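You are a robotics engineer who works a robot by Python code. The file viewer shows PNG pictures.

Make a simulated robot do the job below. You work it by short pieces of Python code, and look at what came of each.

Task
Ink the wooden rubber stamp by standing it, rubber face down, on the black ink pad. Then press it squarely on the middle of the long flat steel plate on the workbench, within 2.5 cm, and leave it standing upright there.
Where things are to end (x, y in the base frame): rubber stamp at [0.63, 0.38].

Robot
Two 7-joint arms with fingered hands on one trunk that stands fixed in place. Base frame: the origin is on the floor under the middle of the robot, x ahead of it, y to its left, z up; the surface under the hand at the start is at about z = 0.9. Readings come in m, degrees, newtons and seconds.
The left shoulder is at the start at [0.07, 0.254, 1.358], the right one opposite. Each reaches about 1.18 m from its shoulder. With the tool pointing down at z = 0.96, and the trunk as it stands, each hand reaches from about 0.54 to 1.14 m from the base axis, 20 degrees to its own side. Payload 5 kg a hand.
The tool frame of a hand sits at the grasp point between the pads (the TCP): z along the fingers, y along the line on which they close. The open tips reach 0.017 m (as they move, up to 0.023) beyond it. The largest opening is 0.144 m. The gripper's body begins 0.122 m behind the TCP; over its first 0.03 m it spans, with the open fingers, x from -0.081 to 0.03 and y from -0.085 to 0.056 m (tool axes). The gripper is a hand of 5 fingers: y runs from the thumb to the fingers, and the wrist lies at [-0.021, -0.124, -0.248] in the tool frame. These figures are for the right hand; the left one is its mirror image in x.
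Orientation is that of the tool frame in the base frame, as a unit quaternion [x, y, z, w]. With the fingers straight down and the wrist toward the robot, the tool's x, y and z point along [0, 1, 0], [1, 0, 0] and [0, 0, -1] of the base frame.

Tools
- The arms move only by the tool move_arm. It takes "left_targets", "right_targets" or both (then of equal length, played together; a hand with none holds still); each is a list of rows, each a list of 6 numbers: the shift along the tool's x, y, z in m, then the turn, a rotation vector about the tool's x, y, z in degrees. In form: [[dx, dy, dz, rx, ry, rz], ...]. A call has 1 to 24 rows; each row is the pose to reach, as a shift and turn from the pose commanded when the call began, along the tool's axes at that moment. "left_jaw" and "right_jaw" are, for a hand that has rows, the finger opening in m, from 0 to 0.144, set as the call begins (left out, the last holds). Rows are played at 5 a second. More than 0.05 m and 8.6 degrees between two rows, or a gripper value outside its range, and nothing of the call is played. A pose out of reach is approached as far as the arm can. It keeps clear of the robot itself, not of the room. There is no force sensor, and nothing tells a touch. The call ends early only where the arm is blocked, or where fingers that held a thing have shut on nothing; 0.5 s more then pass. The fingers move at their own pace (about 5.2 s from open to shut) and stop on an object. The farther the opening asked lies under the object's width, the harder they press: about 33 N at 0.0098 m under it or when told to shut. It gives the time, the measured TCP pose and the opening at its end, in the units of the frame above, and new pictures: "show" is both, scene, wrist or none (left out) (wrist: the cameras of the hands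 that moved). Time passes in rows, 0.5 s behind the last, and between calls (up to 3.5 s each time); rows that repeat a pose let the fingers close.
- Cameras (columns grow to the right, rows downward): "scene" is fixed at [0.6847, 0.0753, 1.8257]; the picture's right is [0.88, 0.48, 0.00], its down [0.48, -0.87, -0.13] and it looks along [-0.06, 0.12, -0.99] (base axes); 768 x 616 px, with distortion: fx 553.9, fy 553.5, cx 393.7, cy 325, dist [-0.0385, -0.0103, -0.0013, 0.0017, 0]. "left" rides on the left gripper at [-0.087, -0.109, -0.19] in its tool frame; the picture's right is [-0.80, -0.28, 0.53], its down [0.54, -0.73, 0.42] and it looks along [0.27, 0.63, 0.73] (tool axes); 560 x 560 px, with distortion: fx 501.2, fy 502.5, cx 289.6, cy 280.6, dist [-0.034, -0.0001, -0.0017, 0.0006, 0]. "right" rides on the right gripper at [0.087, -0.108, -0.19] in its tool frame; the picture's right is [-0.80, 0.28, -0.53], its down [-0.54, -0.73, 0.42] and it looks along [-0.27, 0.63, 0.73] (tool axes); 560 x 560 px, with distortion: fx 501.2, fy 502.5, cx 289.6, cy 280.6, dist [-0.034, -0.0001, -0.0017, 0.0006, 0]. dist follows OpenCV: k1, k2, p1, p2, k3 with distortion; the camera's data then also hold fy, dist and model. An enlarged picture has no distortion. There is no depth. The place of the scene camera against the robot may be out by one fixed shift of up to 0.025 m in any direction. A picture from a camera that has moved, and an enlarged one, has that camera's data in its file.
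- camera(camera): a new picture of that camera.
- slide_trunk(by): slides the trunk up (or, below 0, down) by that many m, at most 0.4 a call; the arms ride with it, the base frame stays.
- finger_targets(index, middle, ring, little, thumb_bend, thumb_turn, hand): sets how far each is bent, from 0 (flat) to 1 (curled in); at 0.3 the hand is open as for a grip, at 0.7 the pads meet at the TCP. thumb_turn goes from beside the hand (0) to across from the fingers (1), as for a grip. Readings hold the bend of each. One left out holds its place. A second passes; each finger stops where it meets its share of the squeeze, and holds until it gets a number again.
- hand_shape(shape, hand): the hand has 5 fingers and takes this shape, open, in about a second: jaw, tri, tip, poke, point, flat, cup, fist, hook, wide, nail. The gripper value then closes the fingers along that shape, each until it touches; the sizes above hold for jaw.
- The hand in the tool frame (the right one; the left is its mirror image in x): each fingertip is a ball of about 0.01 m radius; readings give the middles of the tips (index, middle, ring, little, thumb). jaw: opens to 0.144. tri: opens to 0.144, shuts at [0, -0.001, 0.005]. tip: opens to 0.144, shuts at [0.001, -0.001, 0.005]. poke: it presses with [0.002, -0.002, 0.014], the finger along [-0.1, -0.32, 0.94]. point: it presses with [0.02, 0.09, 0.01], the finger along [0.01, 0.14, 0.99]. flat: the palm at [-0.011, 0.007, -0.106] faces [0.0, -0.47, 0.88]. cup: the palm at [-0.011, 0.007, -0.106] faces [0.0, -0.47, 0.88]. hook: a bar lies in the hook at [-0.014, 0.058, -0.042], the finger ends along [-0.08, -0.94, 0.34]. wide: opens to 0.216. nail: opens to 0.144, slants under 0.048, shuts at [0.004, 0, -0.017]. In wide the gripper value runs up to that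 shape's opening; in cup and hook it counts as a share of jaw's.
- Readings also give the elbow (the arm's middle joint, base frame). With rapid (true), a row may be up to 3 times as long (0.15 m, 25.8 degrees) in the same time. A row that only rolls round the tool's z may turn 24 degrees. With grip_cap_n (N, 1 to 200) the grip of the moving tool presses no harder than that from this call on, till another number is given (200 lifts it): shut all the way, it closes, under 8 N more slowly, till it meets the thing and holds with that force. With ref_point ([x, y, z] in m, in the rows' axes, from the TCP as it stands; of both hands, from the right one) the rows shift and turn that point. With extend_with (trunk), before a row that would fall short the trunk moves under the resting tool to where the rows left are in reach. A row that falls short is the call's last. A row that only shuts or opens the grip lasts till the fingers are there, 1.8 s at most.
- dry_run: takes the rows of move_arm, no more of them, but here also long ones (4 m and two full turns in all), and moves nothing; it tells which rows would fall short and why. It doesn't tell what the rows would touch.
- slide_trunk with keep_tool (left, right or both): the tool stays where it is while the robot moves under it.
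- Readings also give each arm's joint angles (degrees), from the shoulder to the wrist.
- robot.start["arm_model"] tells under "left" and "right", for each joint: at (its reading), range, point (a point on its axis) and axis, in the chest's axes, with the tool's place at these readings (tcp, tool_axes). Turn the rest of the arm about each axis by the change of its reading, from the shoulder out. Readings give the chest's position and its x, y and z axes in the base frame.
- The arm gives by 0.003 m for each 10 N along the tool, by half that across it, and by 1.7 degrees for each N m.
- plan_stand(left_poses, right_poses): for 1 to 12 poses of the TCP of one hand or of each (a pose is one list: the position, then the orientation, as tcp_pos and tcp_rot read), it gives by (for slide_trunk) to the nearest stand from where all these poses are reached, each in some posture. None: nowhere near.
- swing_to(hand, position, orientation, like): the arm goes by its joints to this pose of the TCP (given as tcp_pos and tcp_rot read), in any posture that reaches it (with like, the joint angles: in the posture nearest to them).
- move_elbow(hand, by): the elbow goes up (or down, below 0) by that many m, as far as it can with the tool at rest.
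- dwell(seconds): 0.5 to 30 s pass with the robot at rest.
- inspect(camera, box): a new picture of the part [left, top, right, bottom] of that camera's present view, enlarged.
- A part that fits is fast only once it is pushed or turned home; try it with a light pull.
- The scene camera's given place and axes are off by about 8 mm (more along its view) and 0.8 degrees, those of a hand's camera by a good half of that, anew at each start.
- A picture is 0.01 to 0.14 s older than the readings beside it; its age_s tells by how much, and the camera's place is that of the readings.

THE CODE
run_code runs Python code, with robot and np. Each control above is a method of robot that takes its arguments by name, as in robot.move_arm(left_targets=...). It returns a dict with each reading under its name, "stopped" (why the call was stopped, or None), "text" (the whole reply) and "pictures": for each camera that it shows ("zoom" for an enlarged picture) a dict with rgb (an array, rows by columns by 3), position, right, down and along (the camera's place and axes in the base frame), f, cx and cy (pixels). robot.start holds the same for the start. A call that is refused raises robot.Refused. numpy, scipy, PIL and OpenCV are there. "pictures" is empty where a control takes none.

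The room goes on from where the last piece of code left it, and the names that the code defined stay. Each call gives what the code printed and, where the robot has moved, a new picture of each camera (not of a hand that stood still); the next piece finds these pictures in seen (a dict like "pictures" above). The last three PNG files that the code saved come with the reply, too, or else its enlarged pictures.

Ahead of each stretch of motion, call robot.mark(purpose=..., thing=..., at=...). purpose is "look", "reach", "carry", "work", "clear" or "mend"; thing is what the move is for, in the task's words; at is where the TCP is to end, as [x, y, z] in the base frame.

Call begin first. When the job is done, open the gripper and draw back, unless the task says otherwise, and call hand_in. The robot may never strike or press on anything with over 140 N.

Request:
begin()

```text
The code runs in /workdir/runs/start0.
time: 0.0
left_tcp_pos: [0.5406, 0.4709, 1.1515]
left_tcp_rot: [0.707, 0.707, 0.0, -0.001]
left_grip_width: 0.1436
left_shape: jaw
left_bend: [0.3, 0.3, 0.3, 0.3, 0.3, 0.97]
left_fingertips: [[-0.0093, 0.0813, 0.0051], [0.016, 0.0815, 0.0054], [0.0389, 0.0829, -0.0007], [0.0608, 0.0794, -0.0262], [-0.0002, -0.0834, 0.0036]]
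left_joint angles: [1.3, 62.1, 22.8, 134.1, 62.8, -94.3, 29.0]
left_elbow: [0.1056, 0.6736, 1.1534]
right_tcp_pos: [0.8281, -0.0861, 1.1166]
right_tcp_rot: [0.707, 0.707, -0.002, 0.0]
right_grip_width: 0.1436
right_shape: jaw
right_bend: [0.3, 0.3, 0.3, 0.3, 0.3, 0.97]
right_fingertips: [[0.0092, 0.0816, 0.0053], [-0.0164, 0.0828, 0.0061], [-0.0396, 0.0828, 0.0001], [-0.0604, 0.0801, -0.0261], [-0.0001, -0.0829, 0.0029]]
right_joint angles: [51.4, 12.1, -31.1, 97.9, 18.0, -103.6, 33.1]
right_elbow: [0.4508, -0.3343, 1.0924]
trunk travel left (down, up): [-0.456, 0.484]
chest position: [0.0063, 0.0032, 1.3579]
chest axes: [[1.0, -0.0004, -0.0049], [0.0004, 1.0, -0.002], [0.0049, 0.002, 1.0]]
at 0 s; pictures: scene, right, left
```

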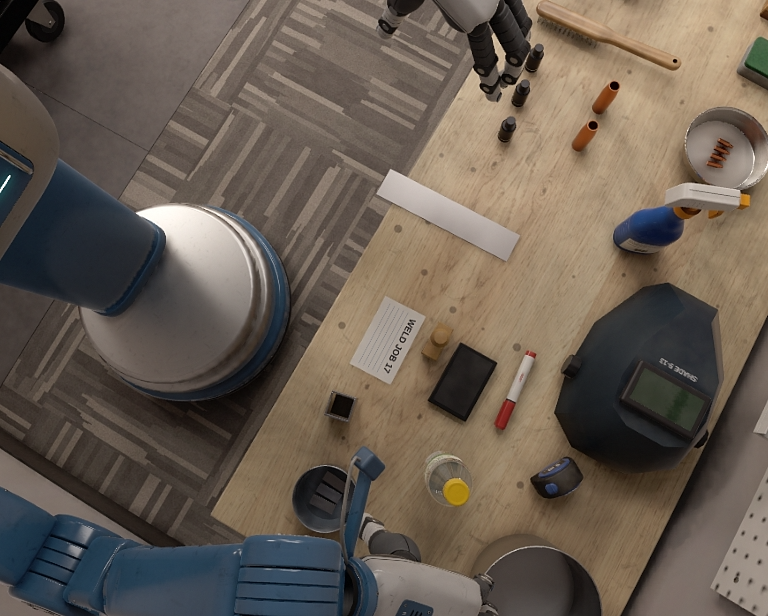

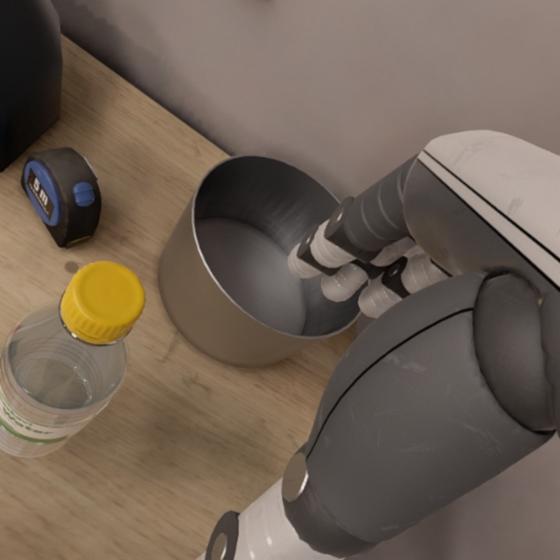

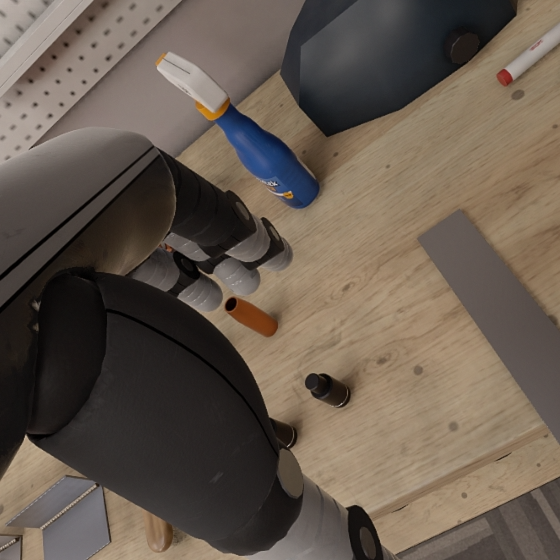

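```python
import cv2, json
from PIL import Image
from scipy.spatial.transform import Rotation as R
S=robot.start
print(S.keys())
print(S['arm_model'])
for k,p in S['pictures'].items():
    print(k,{a:(b if a!='rgb' else b.shape) for a,b in p.items()})
r=robot.inspect(camera='scene',box=[400,305,510,425]); z1=r['pictures']['zoom']
print({a:(b if a!='rgb' else b.shape) for a,b in z1.items()})
Image.fromarray(z1['rgb']).save('z1.png')
r=robot.inspect(camera='scene',box=[360,140,540,290]); z2=r['pictures']['zoom']
Image.fromarray(z2['rgb']).save('z2.png')
r=robot.inspect(camera='scene',box=[410,315,470,375]); z3=r['pictures']['zoom']
Image.fromarray(z3['rgb']).save('z3.png')
```

```text
dict_keys(['stopped', 'text', 'time', 'left_tcp_pos', 'left_tcp_rot', 'left_grip_width', 'left_shape', 'left_bend', 'left_fingertips', 'left_joint angles', 'left_elbow', 'right_tcp_pos', 'right_tcp_rot', 'right_grip_width', 'right_shape', 'right_bend', 'right_fingertips', 'right_joint angles', 'right_elbow', 'trunk travel left (down, up)', 'chest position', 'chest axes', 'pictures', 'arm_model'])
{'left': {'at': [1.3, 62.13, 22.83, 134.08, 62.82, -94.3, 29.02], 'range': [[-66.0, 170.0], [-23.0, 147.0], [-147.0, 147.0], [2.0, 144.0], [-164.0, 164.0], [-115.0, 115.0], [-172.0, 172.0]], 'point': [[0.0633, 0.169, 0.0011], [0.0633, 0.251, 0.0013], [0.0651, 0.3752, -0.0641], [0.1014, 0.6715, -0.2037], [0.2134, 0.6311, -0.125], [0.4032, 0.4884, 0.0479], [0.4367, 0.4885, 0.0043]], 'axis': [[0.0, -1.0, -0.002], [0.9996, 0.0, 0.0275], [-0.0129, -0.8849, 0.4655], [0.4103, -0.4293, -0.8046], [-0.6461, 0.4858, -0.5887], [-0.385, -0.8734, -0.2981], [-0.6087, -0.0025, 0.7934]], 'slides': [False, False, False, False, False, False, False], 'tcp': [0.5296, 0.4679, -0.1993], 'tool_axes': [[0.0002, 1.0, 0.0032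], [1.0, -0.0002, 0.0087], [0.0087, 0.0032, -1.0]]}, 'right': {'at': [51.38, 12.06, -31.14, 97.95, 17.99, -103.55, 33.07], 'range': [[-66.0, 170.0], [-23.0, 147.0], [-147.0, 147.0], [2.0, 144.0], [-164.0, 164.0], [-115.0, 115.0], [-172.0, 172.0]], 'point': [[0.0633, -0.1744, 0.0004], [0.0633, -0.2564, 0.0002], [0.171, -0.2856, -0.085], [0.4439, -0.3359, -0.2626], [0.5433, -0.2677, -0.1863], [0.6913, -0.1124, 0.0144], [0.7248, -0.1123, -0.0292]], 'axis': [[0.0, -1.0, -0.002], [-0.6204, 0.0016, -0.7843], [0.767, -0.2078, -0.6071], [0.1805, -0.838, 0.5149], [0.5037, 0.5284, 0.6834], [0.4326, -0.8391, 0.3299], [0.6088, 0.0021, -0.7933]], 'slides': [False, False, False, False, False, False, False], 'tcp': [0.8178, -0.0905, -0.2326], 'tool_axes': [[0.0002, 1.0, 0.0028], [1.0, -0.0002, 0.0088], [0.0088, 0.0028, -1.0]]}}
scene {'position': array([0.6847, 0.0753, 1.8257]), 'right': array([0.876 , 0.4823, 0.    ]), 'down': array([ 0.478 , -0.8682, -0.133 ]), 'along': array([-0.0641,  0.1165, -0.9911]), 'f': 553.9, 'cx': 393.7, 'cy': 325.0, 'fy': 553.5, 'dist': array([-0.0385, -0.0103, -0.0013,  0.0017,  0.    ]), 'model': 'radial', 'age_s': 0.085, 'rgb': (616, 768, 3)}
right {'position': array([0.7204, 0.0015, 1.3071]), 'right': array([ 0.2837, -0.7959,  0.5348]), 'down': array([-0.7261, -0.5426, -0.4223]), 'along': array([ 0.6263, -0.2685, -0.7318]), 'f': 501.2, 'cx': 289.6, 'cy': 280.6, 'fy': 502.5, 'dist': array([-0.034 , -0.0001, -0.0017,  0.0006,  0.    ]), 'model': 'radial', 'age_s': 0.097, 'rgb': (560, 560, 3)}
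left {'position': array([0.4323, 0.3846, 1.3417]), 'right': array([-0.286 , -0.7948, -0.5352]), 'down': array([-0.7245,  0.5449, -0.4222]), 'along': array([ 0.6271,  0.267 , -0.7318]), 'f': 501.2, 'cx': 289.6, 'cy': 280.6, 'fy': 502.5, 'dist': array([-0.034 , -0.0001, -0.0017,  0.0006,  0.    ]), 'model': 'radial', 'age_s': 0.086, 'rgb': (560, 560, 3)}
{'position': array([0.6847, 0.0753, 1.8257]), 'right': array([0.876 , 0.4823, 0.    ]), 'down': array([ 0.478 , -0.8682, -0.133 ]), 'along': array([-0.0641,  0.1165, -0.9911]), 'f': 2827.3, 'cx': 70.4, 'cy': 102.0, 'age_s': 0.085, 'rgb': (614, 768, 3)}
at 0 s; pictures: z1.png, z2.png, z3.png
```

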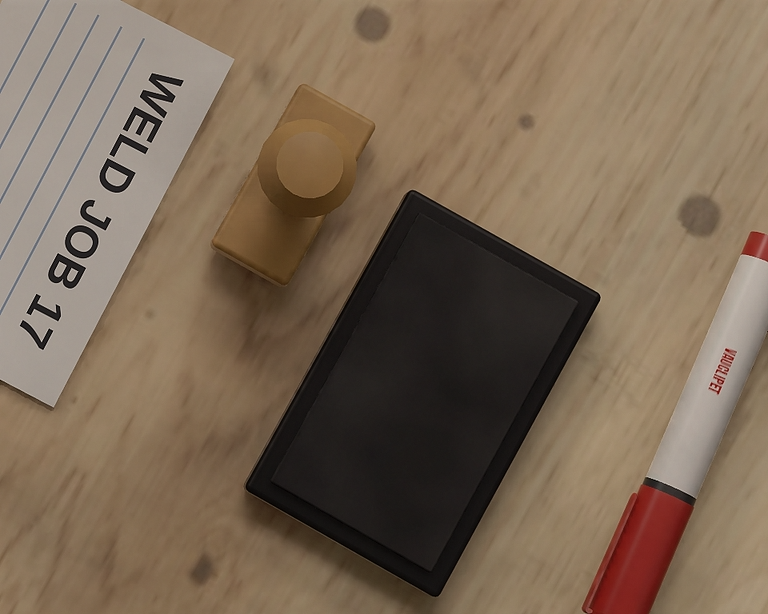

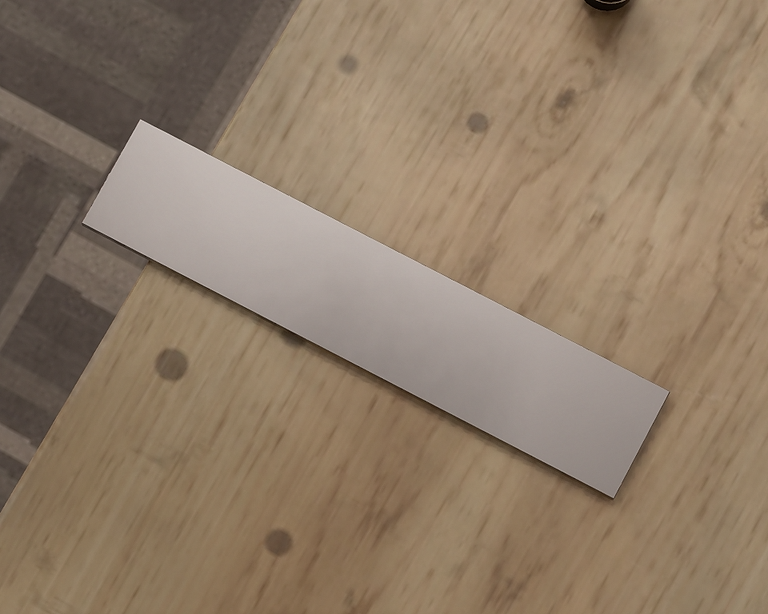

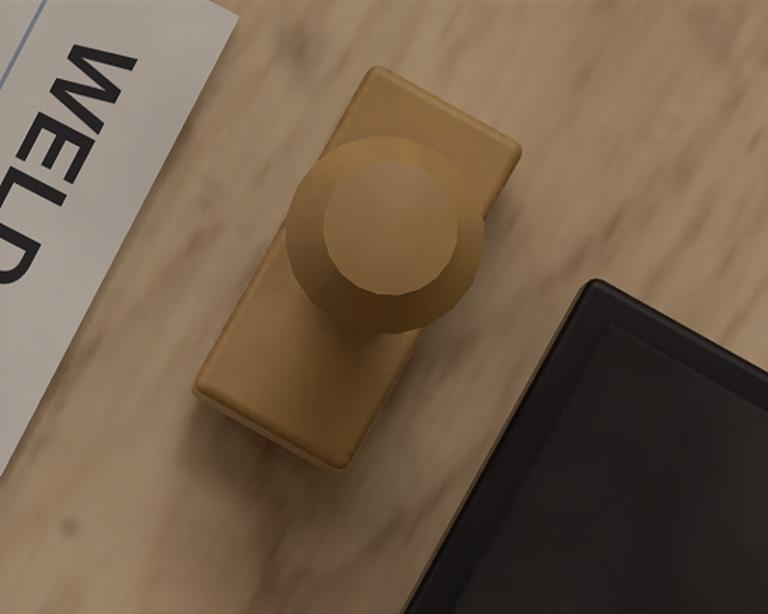

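```python
def ray(p,u,v):
    if 'dist' in p and p.get('dist') is not None:
        K=np.array([[p['f'],0,p['cx']],[0,p.get('fy',p['f']),p['cy']],[0,0,1]])
        x,y=cv2.undistortPoints(np.array([[[u,v]]],float),K,np.array(p['dist']))[0,0]
    else:
        x=(u-p['cx'])/p['f'];y=(v-p['cy'])/p['f']
    d=x*np.array(p['right'])+y*np.array(p['down'])+np.array(p['along'])
    return np.array(p['position']),d/np.linalg.norm(d)
def onz(p,u,v,z):
    o,d=ray(p,u,v);return o+d*(z-o[2])/d[2]
def tri(*obs):
    A=np.zeros((3,3));b=np.zeros(3);rs=[ray(*o) for o in obs]
    for o,d in rs:
        M=np.eye(3)-np.outer(d,d);A+=M;b+=M@o
    X=np.linalg.solve(A,b)
    return X,[float(np.linalg.norm(np.cross(X-o,d))) for o,d in rs]
def proj(p,X):
    X=np.atleast_2d(X)-np.array(p['position'])
    c=np.stack([X@p['right'],X@p['down'],X@p['along']],1)
    K=np.array([[p['f'],0,p['cx']],[0,p.get('fy',p['f']),p['cy']],[0,0,1]])
    d=np.array(p['dist']) if p.get('dist') is not None else np.zeros(5)
    return cv2.projectPoints(c,np.zeros(3),np.zeros(3),K,d)[0][:,0]
np.set_printoptions(precision=4,suppress=True)
P0=S['pictures']
print('plate',[onz(z2,u,v,0.905) for u,v in [(141,120),(669,392),(614,498),(82,222)]])
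print('pad',[onz(z1,u,v,0.915) for u,v in [(411,189),(601,294),(437,597),(245,488)]])
print('stamp base',[onz(z3,u,v,0.92) for u,v in [(374,64),(524,148),(345,470),(191,388)]])
print('knob',onz(z3,390,228,0.97),onz(z3,385,235,0.96),onz(z3,286,235,0.96),onz(z3,484,235,0.96))
zl=robot.inspect(camera='left',box=[400,180,560,340])['pictures']['zoom']
Image.fromarray(zl['rgb']).save('zl.png')
zl2=robot.inspect(camera='left',box=[420,0,560,140])['pictures']['zoom']
Image.fromarray(zl2['rgb']).save('zl2.png')
zs=robot.inspect(camera='scene',box=[360,0,560,160])['pictures']['zoom']
Image.fromarray(zs['rgb']).save('zs.png')
```

```text
plate [array([0.4875, 0.422 , 0.905 ]), array([0.7404, 0.4241, 0.905 ]), array([0.7411, 0.3722, 0.905 ]), array([0.4875, 0.37  , 0.905 ])]
pad [array([0.7361, 0.2106, 0.915 ]), array([0.8056, 0.2101, 0.915 ]), array([0.8043, 0.0996, 0.915 ]), array([0.7346, 0.1003, 0.915 ])]
stamp base [array([0.6887, 0.2233, 0.92  ]), array([0.7163, 0.2229, 0.92  ]), array([0.7156, 0.1633, 0.92  ]), array([0.6878, 0.1629, 0.92  ])]
knob [0.7025 0.1941 0.97  ] [0.7026 0.1942 0.96  ] [0.6892 0.1868 0.96  ] [0.7159 0.2015 0.96  ]
at 0 s; pictures: zl.png, zl2.png, zs.png
```

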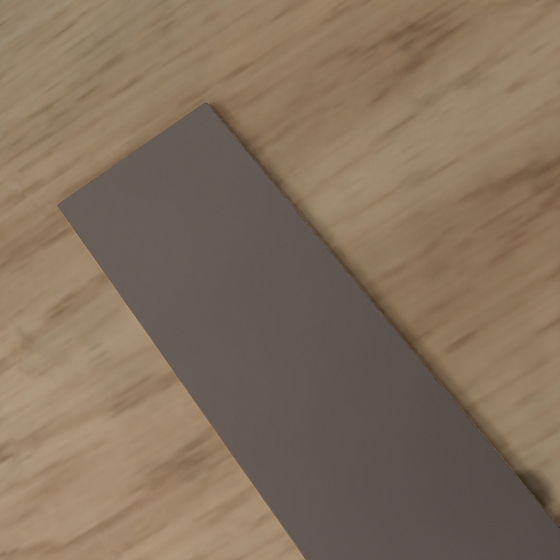

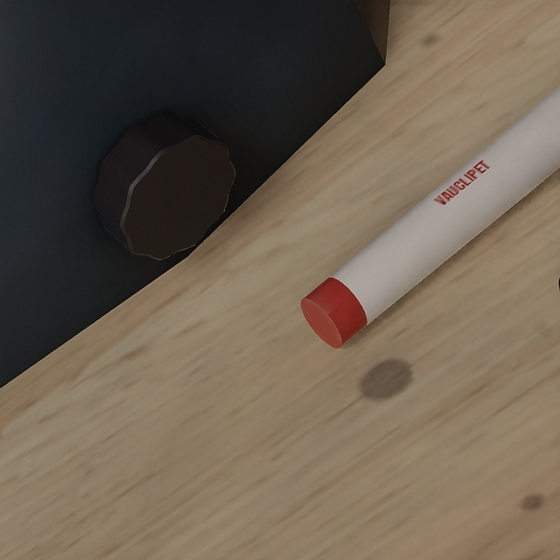

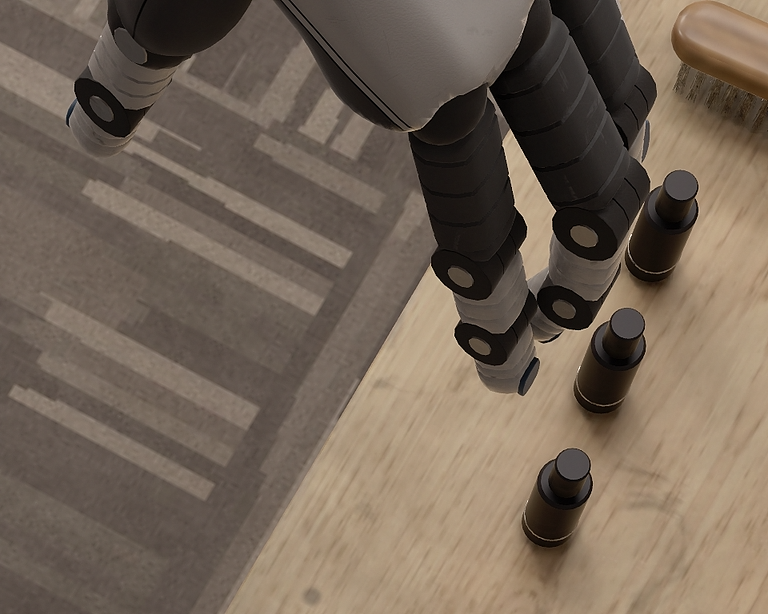

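```python
for z in (0.895,0.9,0.905,0.91):
    a=onz(zl,58,206,z);b=onz(zl,206,102,z)
    print(z,a,b,np.linalg.norm(a-b))
print('knot',onz(zl2,386,379,0.9),onz(z1,699,215,0.9))
print('knot small',onz(zl2,531,502,0.9),onz(z1,526,121,0.9))
PL=P0['left'];PS=P0['scene'];PR=P0['right']
print('knots',onz(PL,418,370,0.9),onz(z2,477,123,0.9))
print('knots',onz(PL,453,426,0.9),onz(z2,348,63,0.9))
def T(r,h='left'):
    return np.array(r[h+'_tcp_pos']),R.from_quat(r[h+'_tcp_rot'])
p,Rr=T(S)
tips=p+Rr.apply(np.array(S['left_fingertips']))
print(tips, proj(zs,tips))
print('right cam knot',onz(PR,72,267,0.9))
zr=robot.inspect(camera='scene',box=[400,420,620,600])['pictures']['zoom']
Image.fromarray(zr['rgb']).save('zr.png')
```

```text
0.895 [0.7623 0.395  0.895 ] [0.7644 0.3419 0.895 ] 0.05316016509626678
0.9 [0.7586 0.3949 0.9   ] [0.7607 0.3424 0.9   ] 0.052565133026686944
0.905 [0.7549 0.3948 0.905 ] [0.7569 0.3428 0.905 ] 0.051970100957107045
0.91 [0.7512 0.3946 0.91  ] [0.7532 0.3433 0.91  ] 0.05137506888752715
knot [0.8447 0.222  0.9   ] [0.8238 0.2509 0.9   ]
knot small [0.7802 0.2219 0.9   ] [0.7596 0.2511 0.9   ]
knots [0.6306 0.4594 0.9   ] [0.6138 0.4925 0.9   ]
knots [0.5702 0.4554 0.9   ] [0.5523 0.4897 0.9   ]
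[[0.6219 0.4616 1.1463]
 [0.6221 0.4869 1.146 ]
 [0.6235 0.5098 1.1521]
 [0.62   0.5317 1.1777]
 [0.4572 0.4707 1.148 ]] [[509.0094 445.1941]
 [542.5622 386.5487]
 [579.6248 325.247 ]
 [616.1436 225.1577]
 [109.6885 211.0086]]
right cam knot [0.943  0.0417 0.9   ]
at 0 s; pictures: zr.png
```

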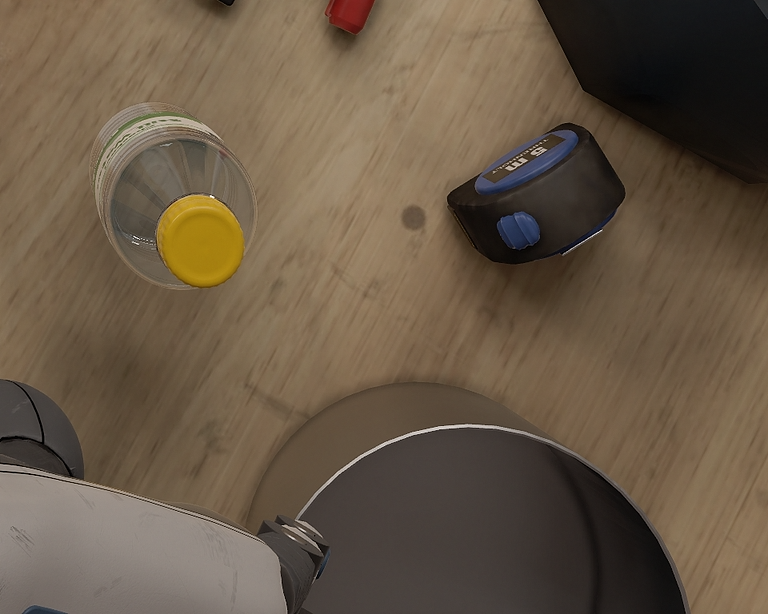

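```python
print('knot R scene',onz(zr,413,217,0.9))
sh=np.array([0.017,-0.024,0])
zr2=dict(zr);zr2['position']=zr['position']+sh
print('bottle cap',tri((zr2,202,243),(PR,107,293)))
PS2=dict(PS);PS2['position']=PS['position']+sh
print('helmet',[onz(PS2,u,v,0.92) for u,v in [(556,410),(562,365),(575,450),(595,322)]])
print('small bottle',onz(PS2,505,135,0.9),'spray',onz(PS2,632,238,0.9))
R0=R.from_matrix(np.array([[0,1,0],[1,0,0],[0,0,-1.]]).T)
def Ryaw(a): return R.from_euler('z',a,degrees=True)*R0
cmd=[np.array(S['left_tcp_pos']),R.from_quat(S['left_tcp_rot'])]
def rows(poses,c=None):
    c=c or cmd
    return [list(map(float,np.r_[c[1].inv().apply(p-c[0]),(c[1].inv()*q).as_rotvec(degrees=True)])) for p,q in poses]
for y0 in (-45,-60):
    poses=[(np.array([0.7195,0.17,1.05]),Ryaw(y0)),(np.array([0.7195,0.17,0.965]),Ryaw(y0)),(np.array([0.787,0.131,1.01]),Ryaw(y0)),(np.array([0.787,0.131,0.975]),Ryaw(y0)),(np.array([0.63,0.38,1.02]),Ryaw(y0+90)),(np.array([0.63,0.38,0.965]),Ryaw(y0+90)),(np.array([0.63,0.38,1.12]),Ryaw(y0+90))]
    print(y0,robot.dry_run(left_targets=rows(poses))['text'])
```

```text
knot R scene [0.9322 0.0529 0.9   ]
bottle cap (array([ 0.8234, -0.0043,  1.1205]), [0.008035140248410752, 0.00803514024841082])
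helmet [array([0.9409, 0.1626, 0.92  ]), array([0.9166, 0.2326, 0.92  ]), array([0.9968, 0.1203, 0.92  ]), array([0.9329, 0.3229, 0.92  ])]
small bottle [0.6505 0.5537 0.9   ] spray [0.9302 0.4925 0.9   ]
-45 every row is in reach
left fingertips at the last pose, as now bent (base frame): [[0.693, 0.431, 1.116], [0.676, 0.45, 1.115], [0.66, 0.467, 1.121], [0.642, 0.48, 1.147], [0.57, 0.322, 1.118]]
-60 every row is in reach
left fingertips at the last pose, as now bent (base frame): [[0.704, 0.413, 1.116], [0.692, 0.435, 1.115], [0.681, 0.456, 1.121], [0.668, 0.473, 1.147], [0.557, 0.339, 1.118]]
at 0 s; pictures: scene
```

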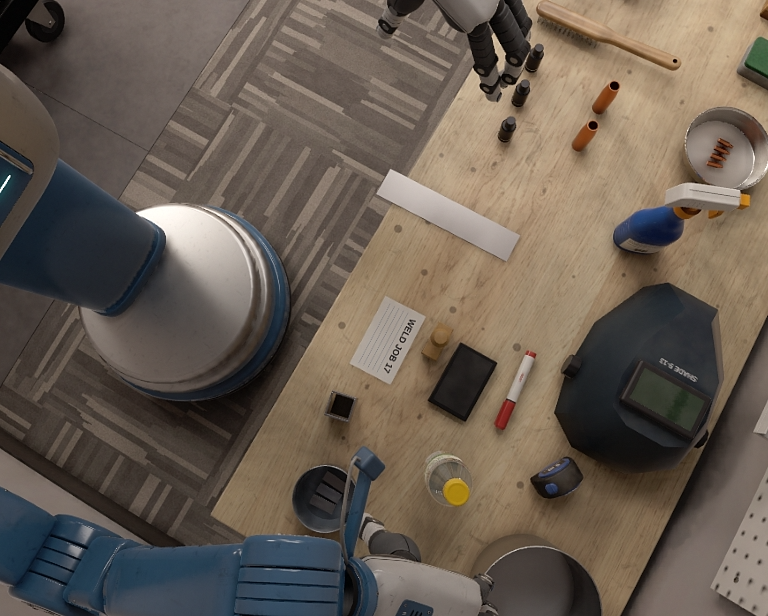

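```python
from scipy.spatial.transform import Slerp
def ease(n):
    t=np.arange(1,n+1)/n
    return 0.5-0.5*np.cos(np.pi*t)
def play(poses,jaw=None,**kw):
    global cmd
    a=dict(left_targets=rows(poses),**kw)
    if jaw is not None:a['left_jaw']=jaw
    r=robot.move_arm(**a)
    cmd=[np.array(poses[-1][0]),poses[-1][1]]
    print('stopped',r['stopped'],'t',r['time'],'cmd',cmd[0],'meas',r['left_tcp_pos'],'rot err',(R.from_quat(r['left_tcp_rot'])*cmd[1].inv()).as_rotvec(degrees=True),'w',r['left_grip_width'])
    print(r['left_bend'],r['left_fingertips'],r['left_joint angles'],r['left_elbow'])
    return r
def line(p,q,n):
    sl=Slerp([0,1],R.concatenate([cmd[1],q]))
    return [(cmd[0]+(np.array(p)-cmd[0])*s,sl(min(s,1))) for s in ease(n)]
robot.mark(purpose='reach',thing='wooden rubber stamp',at=[0.7195,0.17,0.965])
r=robot.hand_shape(shape='tri',hand='left')
print(r['left_fingertips'])
r1=play(line([0.7195,0.17,1.045],Ryaw(-45),14),jaw=0.075,show='both')
P1=r1['pictures']
```

```text
[[-0.0115, 0.0799, 0.0049], [0.0127, 0.0817, 0.0063], [0.0362, -0.0102, -0.0755], [0.0519, -0.013, -0.0787], [-0.0002, -0.0834, 0.0036]]
stopped None t 4.8 cmd [0.7195 0.17   1.045 ] meas [0.7191, 0.1704, 1.0467] rot err [-0.1497  0.062  -0.2273] w 0.0744
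[0.49, 0.49, 0.95, 0.96, 0.5, 1.0] [[-0.013, 0.047, 0.0053], [0.0134, 0.0469, 0.0051], [0.0348, -0.0098, -0.0795], [0.051, -0.0115, -0.0887], [0.0002, -0.0486, 0.0041]] [41.6, 36.7, -31.6, 110.4, 58.6, -84.0, -0.3] [0.3495, 0.5157, 1.087]
at 5 s; pictures: scene, left
```

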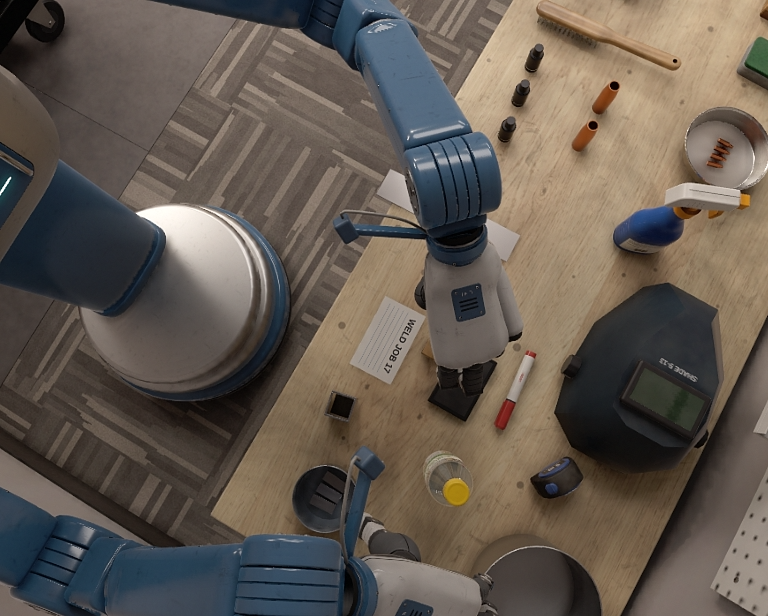

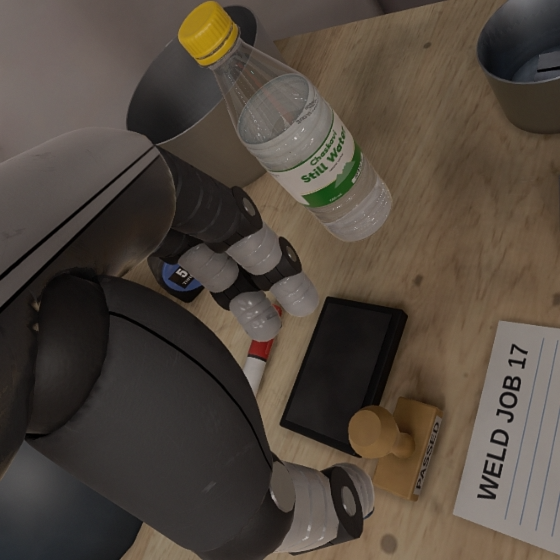

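```python
a1=robot.inspect(camera='left',box=[335,385,460,510])['pictures']['zoom'];Image.fromarray(a1['rgb']).save('a1.png')
a2=robot.inspect(camera='left',box=[255,280,435,460])['pictures']['zoom'];Image.fromarray(np.clip(255*(a2['rgb']/255.)**0.6,0,255).astype('uint8')).save('a2.png')
a3=robot.inspect(camera='left',box=[280,270,560,560])['pictures']['zoom'];Image.fromarray(a3['rgb']).save('a3.png')
for a in (a1,a2,a3):print({k:v for k,v in a.items() if k!='rgb'})
```

```text
{'position': array([0.5806, 0.1855, 1.2374]), 'right': array([-0.764 , -0.3641, -0.5326]), 'down': array([-0.1286,  0.8949, -0.4274]), 'along': array([ 0.6323, -0.258 , -0.7305]), 'f': 2200.5, 'cx': -198.6, 'cy': -458.8, 'age_s': 0.097}
{'position': array([0.5806, 0.1855, 1.2374]), 'right': array([-0.764 , -0.3641, -0.5326]), 'down': array([-0.1286,  0.8949, -0.4274]), 'along': array([ 0.6323, -0.258 , -0.7305]), 'f': 1547.0, 'cx': 107.4, 'cy': 2.1, 'age_s': 0.097}
{'position': array([0.5806, 0.1855, 1.2374]), 'right': array([-0.764 , -0.3641, -0.5326]), 'down': array([-0.1286,  0.8949, -0.4274]), 'along': array([ 0.6323, -0.258 , -0.7305]), 'f': 947.3, 'cx': 27.9, 'cy': 19.9, 'age_s': 0.097}
at 5 s; pictures: a1.png, a2.png, a3.png
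```

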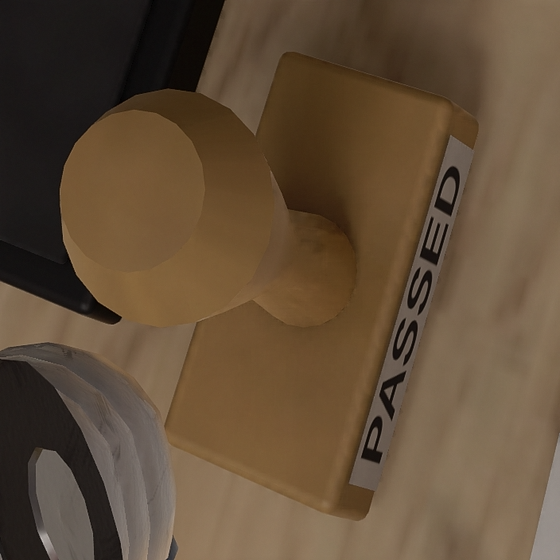

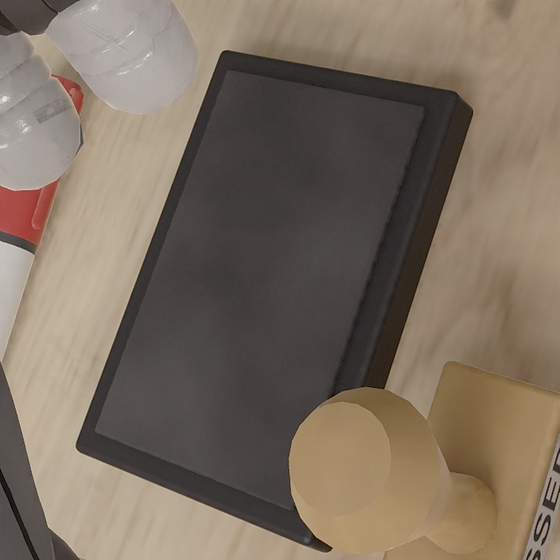

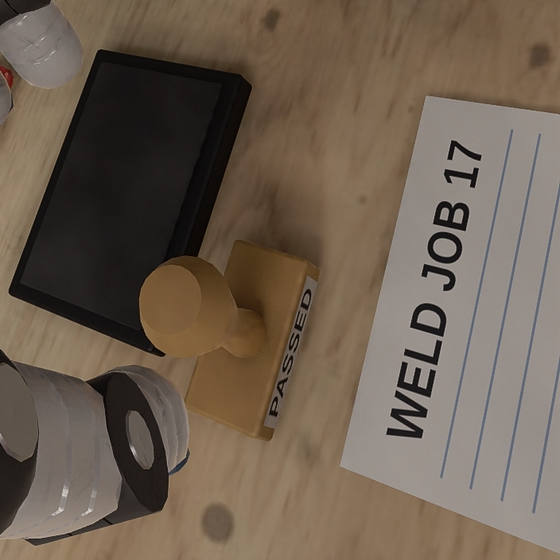

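```python
from scipy.optimize import least_squares
def corr(p,e):
    q=dict(p);M=np.stack([p['right'],p['down'],p['along']],1)
    q['position']=np.array(p['position'])+M@e[:3]
    M2=M@R.from_rotvec(e[3:]).as_matrix()
    q['right'],q['down'],q['along']=M2.T
    return q
p1,R1=T(r1);tips1=p1+R1.apply(np.array(r1['left_fingertips']))
print('tips proj a2',proj(a2,tips1[:2]),'a3',proj(a3,tips1[4]))
pts={ # name:(on table?, obs)
 'k1':(1,[('L',zl2,386,379),('S',z1,699,215)]),
 'k2':(1,[('L',zl2,531,502),('S',z1,526,121)]),
 'k3':(1,[('L',PL,418,370),('S',z2,477,123)]),
 'k4':(1,[('L',PL,453,426),('S',z2,348,63)]),
 'k5':(1,[('L',a3,218,522),('S',z1,372,23)]),
 'k6':(1,[('L',a3,271,19),('S',z1,202,569)]),
 'k7':(1,[('L',a3,362,200),('S',z1,150,314)]),
 'k8':(1,[('R',PR,72,267),('S',zr,413,217)]),
 'c1':(1,[('L',a3,426,96),('S',z1,53,407)]),
 'c2':(1,[('L',a3,341,465),('S',z1,234,59)]),
 'pl1':(0,[('L',zl,58,206),('S',z2,669,392)]),
 'pl2':(0,[('L',zl,206,102),('S',z2,614,498)]),
 'ink1':(0,[('L',a2,227,70),('S',z1,431,571)]),
 'ink2':(0,[('L',a2,424,106),('S',z1,272,481)]),
 'ink3':(0,[('L',a2,95,432),('S',z1,578,301)]),
 'top':(0,[('L',a1,133,191),('S',z3,390,228)]),
 'b1':(0,[('L',a1,283,50),('S',z3,346,468)]),
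 'b2':(0,[('L',a1,451,99),('S',z3,193,386)]),
 'b3':(0,[('L',a1,331,511),('S',z3,374,64)]),
}
known=[('S',zs,506,368,tips[0],0.002),('S',zs,99,128,tips[4],0.002),('L',a2,145,60,tips1[0],0.0015),('L',a2,28,137,tips1[1],0.0015)]
names=list(pts)
def unpack(x): return {'S':x[:6],'L':x[6:12],'R':x[12:18]},x[18],x[19:].reshape(-1,3)
def res(x):
    E,zt,X=unpack(x);out=[]
    out+=list(E['S'][:3]/0.016)+list(E['S'][3:]/np.radians(0.6))
    for c in 'LR':out+=list(E[c][:3]/0.003)+list(E[c][3:]/np.radians(0.35))
    out.append((zt-0.9)/0.005)
    for n,Xi in zip(names,X):
        t,ob=pts[n]
        if t:out.append((Xi[2]-zt)/0.0004)
        for c,p,u,v in ob:
            o,d=ray(corr(p,E[c]),u,v);out+=list(np.cross(Xi-o,d)/0.0008)
    for c,p,u,v,Xi,s in known:
        o,d=ray(corr(p,E[c]),u,v);out+=list(np.cross(Xi-o,d)/s)
    return np.array(out)
x0=np.r_[np.zeros(18),0.9,np.concatenate([onz(*pts[n][1][0][1:],0.91) for n in names])]
sol=least_squares(res,x0,x_scale=0.01)
E,zt,X=unpack(sol.x);print(sol.cost,zt)
for c in E:print(c,E[c][:3],np.degrees(E[c][3:]))
for n,Xi in zip(names,X):print(n,Xi)
print(res(sol.x)[-12:])
XX=dict(zip(names,X))
z2c=corr(z2,E['S']);pc=np.array([onz(z2c,u,v,XX['pl1'][2]) for u,v in [(141,120),(669,392),(614,498),(82,222)]]);print(pc,pc.mean(0))
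print('pad',(XX['ink2']+XX['ink3'])/2)
```

```text
tips proj a2 [[115.0002  69.0241]
 [ -7.3763 149.673 ]] a3 [[106.6366 426.7964]]
6.9274938044618475 0.9057906747574079
S [0.0096 0.017  0.01  ] [-0.4516 -0.23   -0.573 ]
L [-0.0037  0.001   0.0012] [-0.244  -0.2368  0.4492]
R [ 0.0019 -0.0014  0.0008] [0.1376 0.2194 0.0661]
k1 [0.8365 0.2322 0.9058]
k2 [0.7736 0.2318 0.9058]
k3 [0.6283 0.4659 0.9058]
k4 [0.5685 0.4622 0.9058]
k5 [0.7145 0.2352 0.9058]
k6 [0.752  0.0553 0.9058]
k7 [0.6979 0.118  0.9058]
k8 [0.9448 0.0395 0.9058]
c1 [0.6859 0.0765 0.9058]
c2 [0.6815 0.203  0.9058]
pl1 [0.7531 0.4019 0.9068]
pl2 [0.7541 0.3506 0.9079]
ink1 [0.8136 0.0903 0.92  ]
ink2 [0.7568 0.09   0.9193]
ink3 [0.814  0.1872 0.9185]
top [0.7181 0.1757 0.9784]
b1 [0.7314 0.1462 0.921 ]
b2 [0.7042 0.1458 0.9215]
b3 [0.7043 0.2048 0.9208]
[ 0.1869 -0.1056 -0.0846 -0.2765  0.1696  0.2042  0.2718  0.219   0.1533
 -0.2819  0.6292 -0.3857]
[[0.5049 0.3971 0.9068]
 [0.7531 0.4019 0.9068]
 [0.7543 0.3511 0.9068]
 [0.5053 0.3462 0.9068]] [0.6294 0.3741 0.9068]
pad [0.7854 0.1386 0.9189]
at 5 s; pictures: none, as the robot has not moved
```

```python
a1c=corr(a1,E['L'])
def onaxis(p,u,v,xy):
    o,d=ray(p,u,v);t=np.dot(np.array(xy)-o[:2],d[:2])/np.dot(d[:2],d[:2]);return o+t*d
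ax=XX['top'][:2]
print(onaxis(a1c,167,207,ax),onaxis(a1c,305,268,ax))
im=a1['rgb'].copy()
def circ(im,p,c,r,col=(0,255,0),Rm=None):
    t=np.linspace(0,2*np.pi,60);v=np.stack([r*np.cos(t),r*np.sin(t),0*t],1)
    if Rm is not None:v=Rm.apply(v)
    cv2.polylines(im,[np.round(proj(p,np.array(c)+v)).astype(np.int32)],True,col,1)
for dz,rr in [(0,0.01),(-0.008,0.015),(-0.028,0.008),(-0.057,0.008)]:
    circ(im,a1c,XX['top']+[0,0,dz],rr)
Image.fromarray(im).save('o.png')
print('block bottom',onaxis(a1c,364,520,XX['b3'][:2]),onaxis(a1c,480,120,XX['b2'][:2]))
```

```text
[0.7181 0.1759 0.9683] [0.718  0.1753 0.9209]
block bottom [0.7043 0.2048 0.9079] [0.7043 0.1459 0.9082]
at 5 s; pictures: o.png
```

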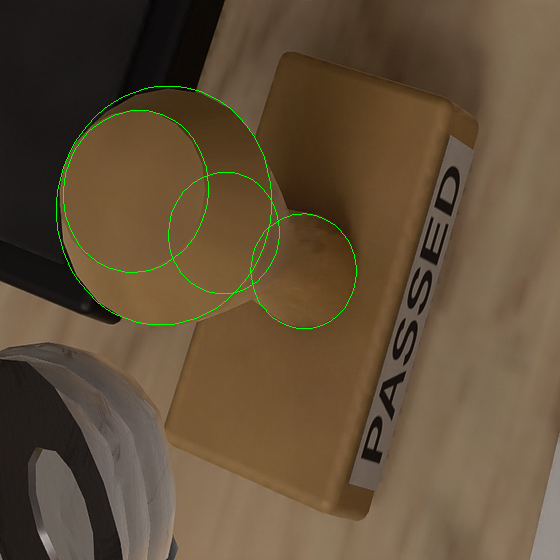

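```python
robot.mark(purpose='reach',thing='wooden rubber stamp',at=[0.718,0.1755,0.967])
r2=play(line([0.7184,0.1752,0.966],Ryaw(-44.5),6),jaw=0.055,show='both')
b1=robot.inspect(camera='left',box=[220,290,440,510])['pictures']['zoom'];Image.fromarray(b1['rgb']).save('b1.png')
im=b1['rgb'].copy();b1c=corr(b1,E['L'])
for dz,rr in [(0,0.01),(-0.009,0.015),(-0.057,0.008)]:circ(im,b1c,XX['top']+[0,0,dz],rr)
for n in ('b1','b2','b3','ink2','k7'):cv2.circle(im,tuple(map(int,proj(b1c,XX[n])[0])),3,(255,0,0),1)
Image.fromarray(im).save('o.png')
```

```text
stopped None t 6.3 cmd [0.7184 0.1752 0.966 ] meas [0.718, 0.1757, 0.9657] rot err [-0.0443  0.1057 -0.2162] w 0.0532
[0.55, 0.55, 0.95, 0.96, 0.55, 1.0] [[-0.012, 0.0366, 0.0061], [0.0132, 0.0365, 0.0052], [0.0357, -0.0097, -0.078], [0.0521, -0.0121, -0.0884], [-0.0002, -0.0388, 0.0031]] [34.9, 36.8, -32.3, 108.4, 54.7, -77.5, -3.6] [0.3153, 0.5173, 1.0595]
at 6 s; pictures: scene, left, b1.png, o.png
```

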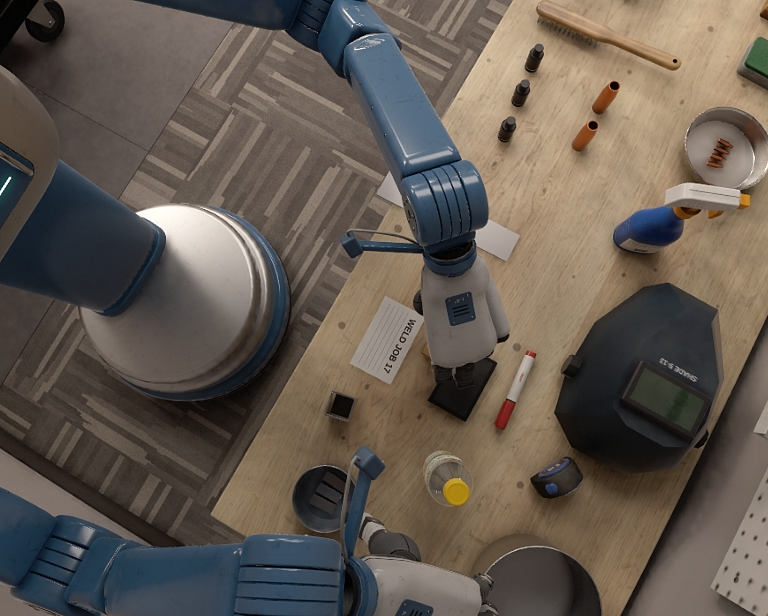

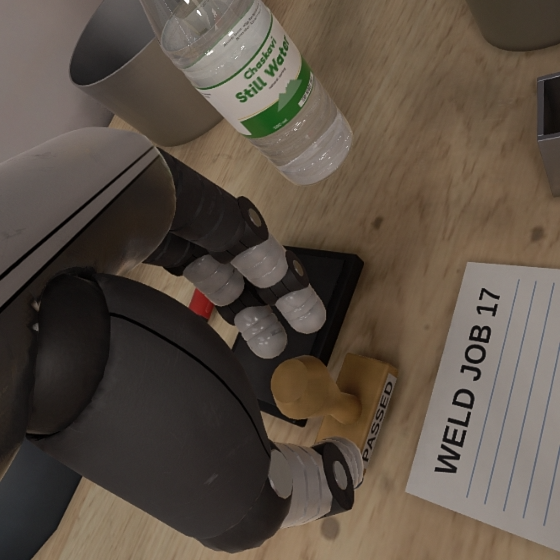

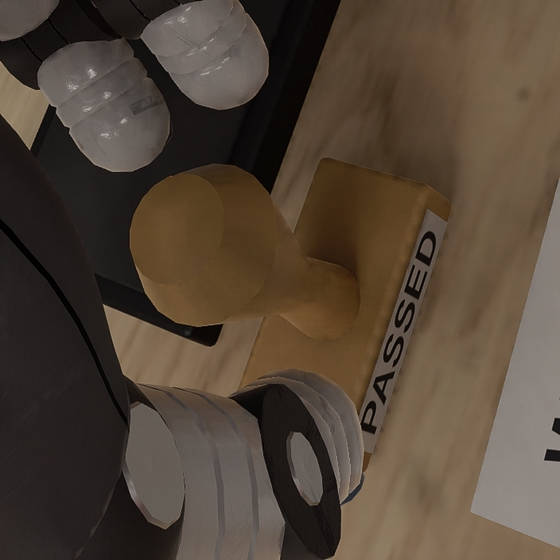

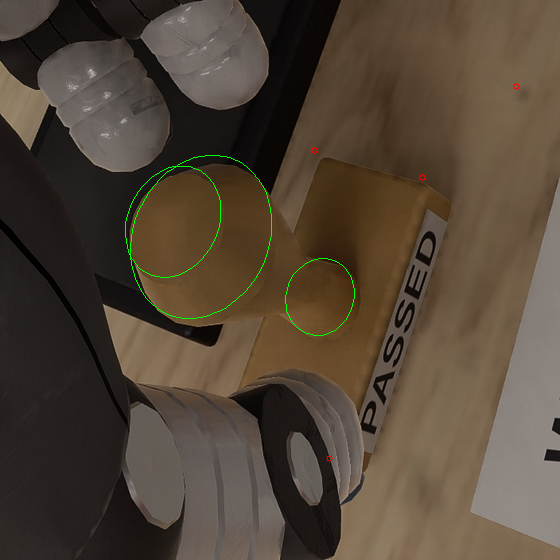

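```python
P2=r2['pictures']['left']
p2,R2=T(r2);tips2=p2+R2.apply(np.array(r2['left_fingertips']))
pts['top'][1].append(('L',b1,177,229));pts['b1'][1].append(('L',b1,320,156));pts['b2'][1].append(('L',b1,429,184))
pts['k7'][1].append(('L',b1,524,95));pts['c2'][1].append(('L',b1,471,511));pts['c1'][1].append(('L',P2,467.5,262));pts['k6'][1].append(('L',P2,377,223));pts['k5'][1].append(('L',P2,330,529))
known+= [('L',b1,221,61,tips2[0],0.0015),('L',b1,125,126,tips2[1],0.0015)]
sol=least_squares(res,sol.x,x_scale=0.01)
E,zt,X=unpack(sol.x);print(sol.cost,zt)
for c in E:print(c,E[c][:3],np.degrees(E[c][3:]))
XX=dict(zip(names,X))
for n in names[10:]:print(n,XX[n])
print(res(sol.x)[-18:])
z2c=corr(z2,E['S']);pc=np.array([onz(z2c,u,v,XX['pl1'][2]) for u,v in [(141,120),(669,392),(614,498),(82,222)]]);print(pc,pc.mean(0))
print('pad',(XX['ink2']+XX['ink3'])/2)
print('top in tool',R2.inv().apply(XX['top']-p2))
```

```text
13.046849331318068 0.9012350281791887
S [0.0111 0.0157 0.0093] [-0.5758 -0.2654 -0.7252]
L [-0.0048 -0.0012  0.0021] [-0.7545 -0.108   0.4045]
R [ 0.002  -0.0016  0.0008] [0.1615 0.2376 0.077 ]
pl1 [0.7539 0.4036 0.9025]
pl2 [0.7551 0.352  0.9037]
ink1 [0.8156 0.0907 0.9168]
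ink2 [0.7585 0.0903 0.9162]
ink3 [0.8157 0.1882 0.9156]
top [0.7194 0.1763 0.9758]
b1 [0.7329 0.1466 0.917 ]
b2 [0.7056 0.1462 0.9171]
b3 [0.7055 0.2055 0.9176]
[ 0.3004 -0.2178 -0.164  -0.388   0.0535  0.1745  0.3741 -0.1031  0.3279
 -0.165   0.3695 -0.2202 -0.245  -0.1293 -0.1549 -0.1127  0.4897 -0.1714]
[[0.5045 0.3982 0.9025]
 [0.754  0.4037 0.9025]
 [0.7553 0.3527 0.9025]
 [0.5051 0.3471 0.9025]] [0.6297 0.3754 0.9025]
pad [0.7871 0.1392 0.9159]
top in tool [ 0.0014  0.0006 -0.0101]
at 6 s; pictures: none, as the robot has not moved
```

```python
robot.mark(purpose='reach',thing='wooden rubber stamp',at=[0.7194,0.176,0.966])
g=(np.array([0.7197,0.1754,0.966]),Ryaw(-44.5))
r3=play([g]*6,jaw=0.0,grip_cap_n=18,show='wrist')
c1=robot.inspect(camera='left',box=[220,290,440,510])['pictures']['zoom'];Image.fromarray(c1['rgb']).save('c1.png')
```

```text
stopped None t 8.0 cmd [0.7197 0.1754 0.966 ] meas [0.7197, 0.1766, 0.9663] rot err [-0.0443  0.1057 -0.2162] w 0.0181
[0.66, 0.65, 0.95, 0.96, 0.64, 1.0] [[-0.0116, 0.0161, 0.0056], [0.012, 0.019, 0.0051], [0.035, -0.0102, -0.0789], [0.0521, -0.0121, -0.0884], [-0.0006, -0.0232, 0.0035]] [35.0, 36.8, -32.3, 108.2, 54.7, -77.4, -3.7] [0.3156, 0.5171, 1.0572]
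at 8 s; pictures: scene, left, c1.png
```

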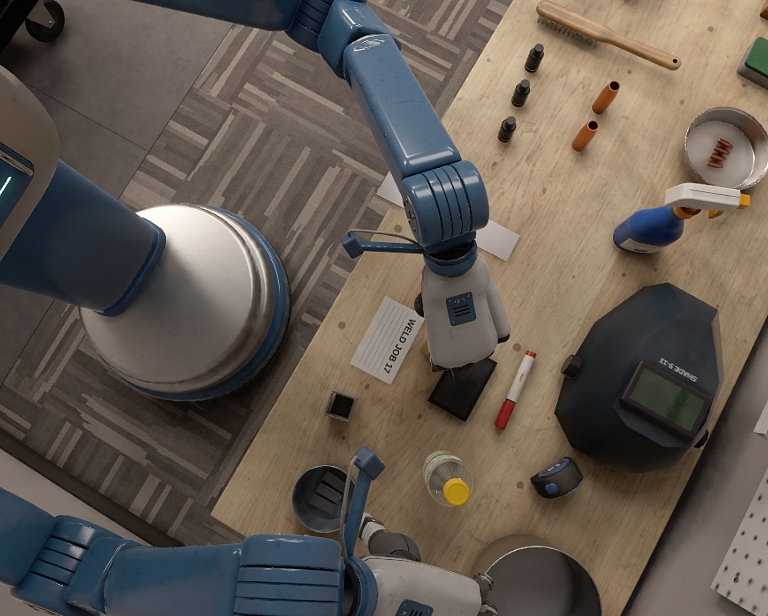

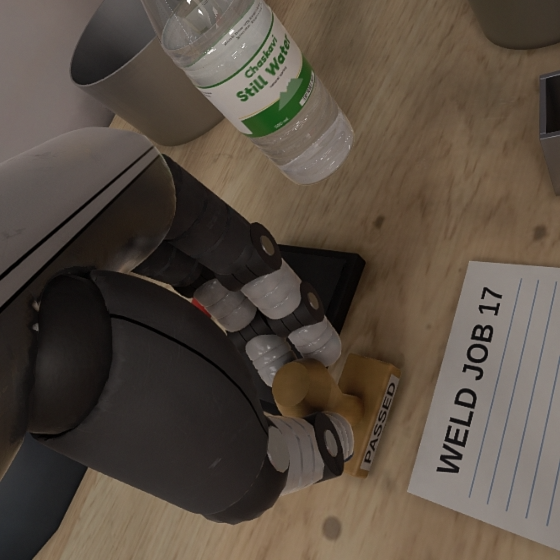

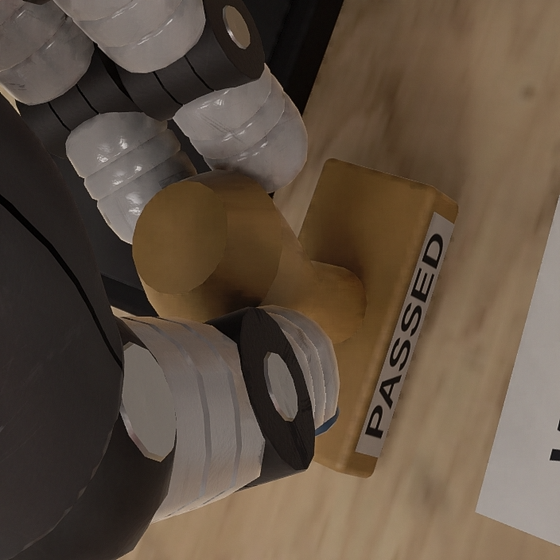

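```python
def bez(ctrl,q,n,rs=(0,1)):
    C=np.array([cmd[0]]+[np.array(c,float) for c in ctrl])
    from math import comb
    t=np.linspace(0,1,400)[:,None];m=len(C)-1
    B=sum(comb(m,i)*t**i*(1-t)**(m-i)*C[i] for i in range(m+1))
    L=np.r_[0,np.cumsum(np.linalg.norm(np.diff(B,axis=0),axis=1))];L/=L[-1]
    sl=Slerp([0,1],R.concatenate([cmd[1],q]))
    return [(np.array([np.interp(s,L,B[:,k]) for k in range(3)]),sl(float(np.clip((s-rs[0])/(rs[1]-rs[0]),0,1)))) for s in ease(n)]
robot.mark(purpose='carry',thing='wooden rubber stamp to the black ink pad',at=[0.787,0.138,0.98])
ps=bez([[0.7197,0.1754,1.025],[0.787,0.138,1.03],[0.787,0.138,0.993]],Ryaw(-44.5),10)
print(np.array([p for p,q in ps]))
r4=play(ps,show='wrist')
d1=robot.inspect(camera='left',box=[220,290,440,510])['pictures']['zoom'];Image.fromarray(d1['rgb']).save('d1.png')
```

```text
[[0.7198 0.1754 0.9689]
 [0.7206 0.1749 0.9774]
 [0.7242 0.1729 0.9899]
 [0.7327 0.1681 1.0033]
 [0.7463 0.1606 1.0131]
 [0.7621 0.1518 1.0165]
 [0.7762 0.144  1.0128]
 [0.7846 0.1393 1.004 ]
 [0.7869 0.1381 0.9959]
 [0.787  0.138  0.993 ]]
stopped None t 10.3 cmd [0.787 0.138 0.993] meas [0.7861, 0.1391, 0.9946] rot err [-0.0443  0.1057 -0.2162] w 0.0169
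[0.66, 0.65, 1.0, 1.0, 0.64, 1.0] [[-0.0116, 0.0161, 0.0056], [0.012, 0.019, 0.0051], [0.0358, -0.0061, -0.093], [0.0532, -0.0075, -0.1015], [-0.0012, -0.0199, 0.0036]] [43.8, 29.9, -35.3, 97.9, 53.9, -79.1, -5.3] [0.3781, 0.4706, 1.0774]
at 10 s; pictures: scene, left, d1.png
```

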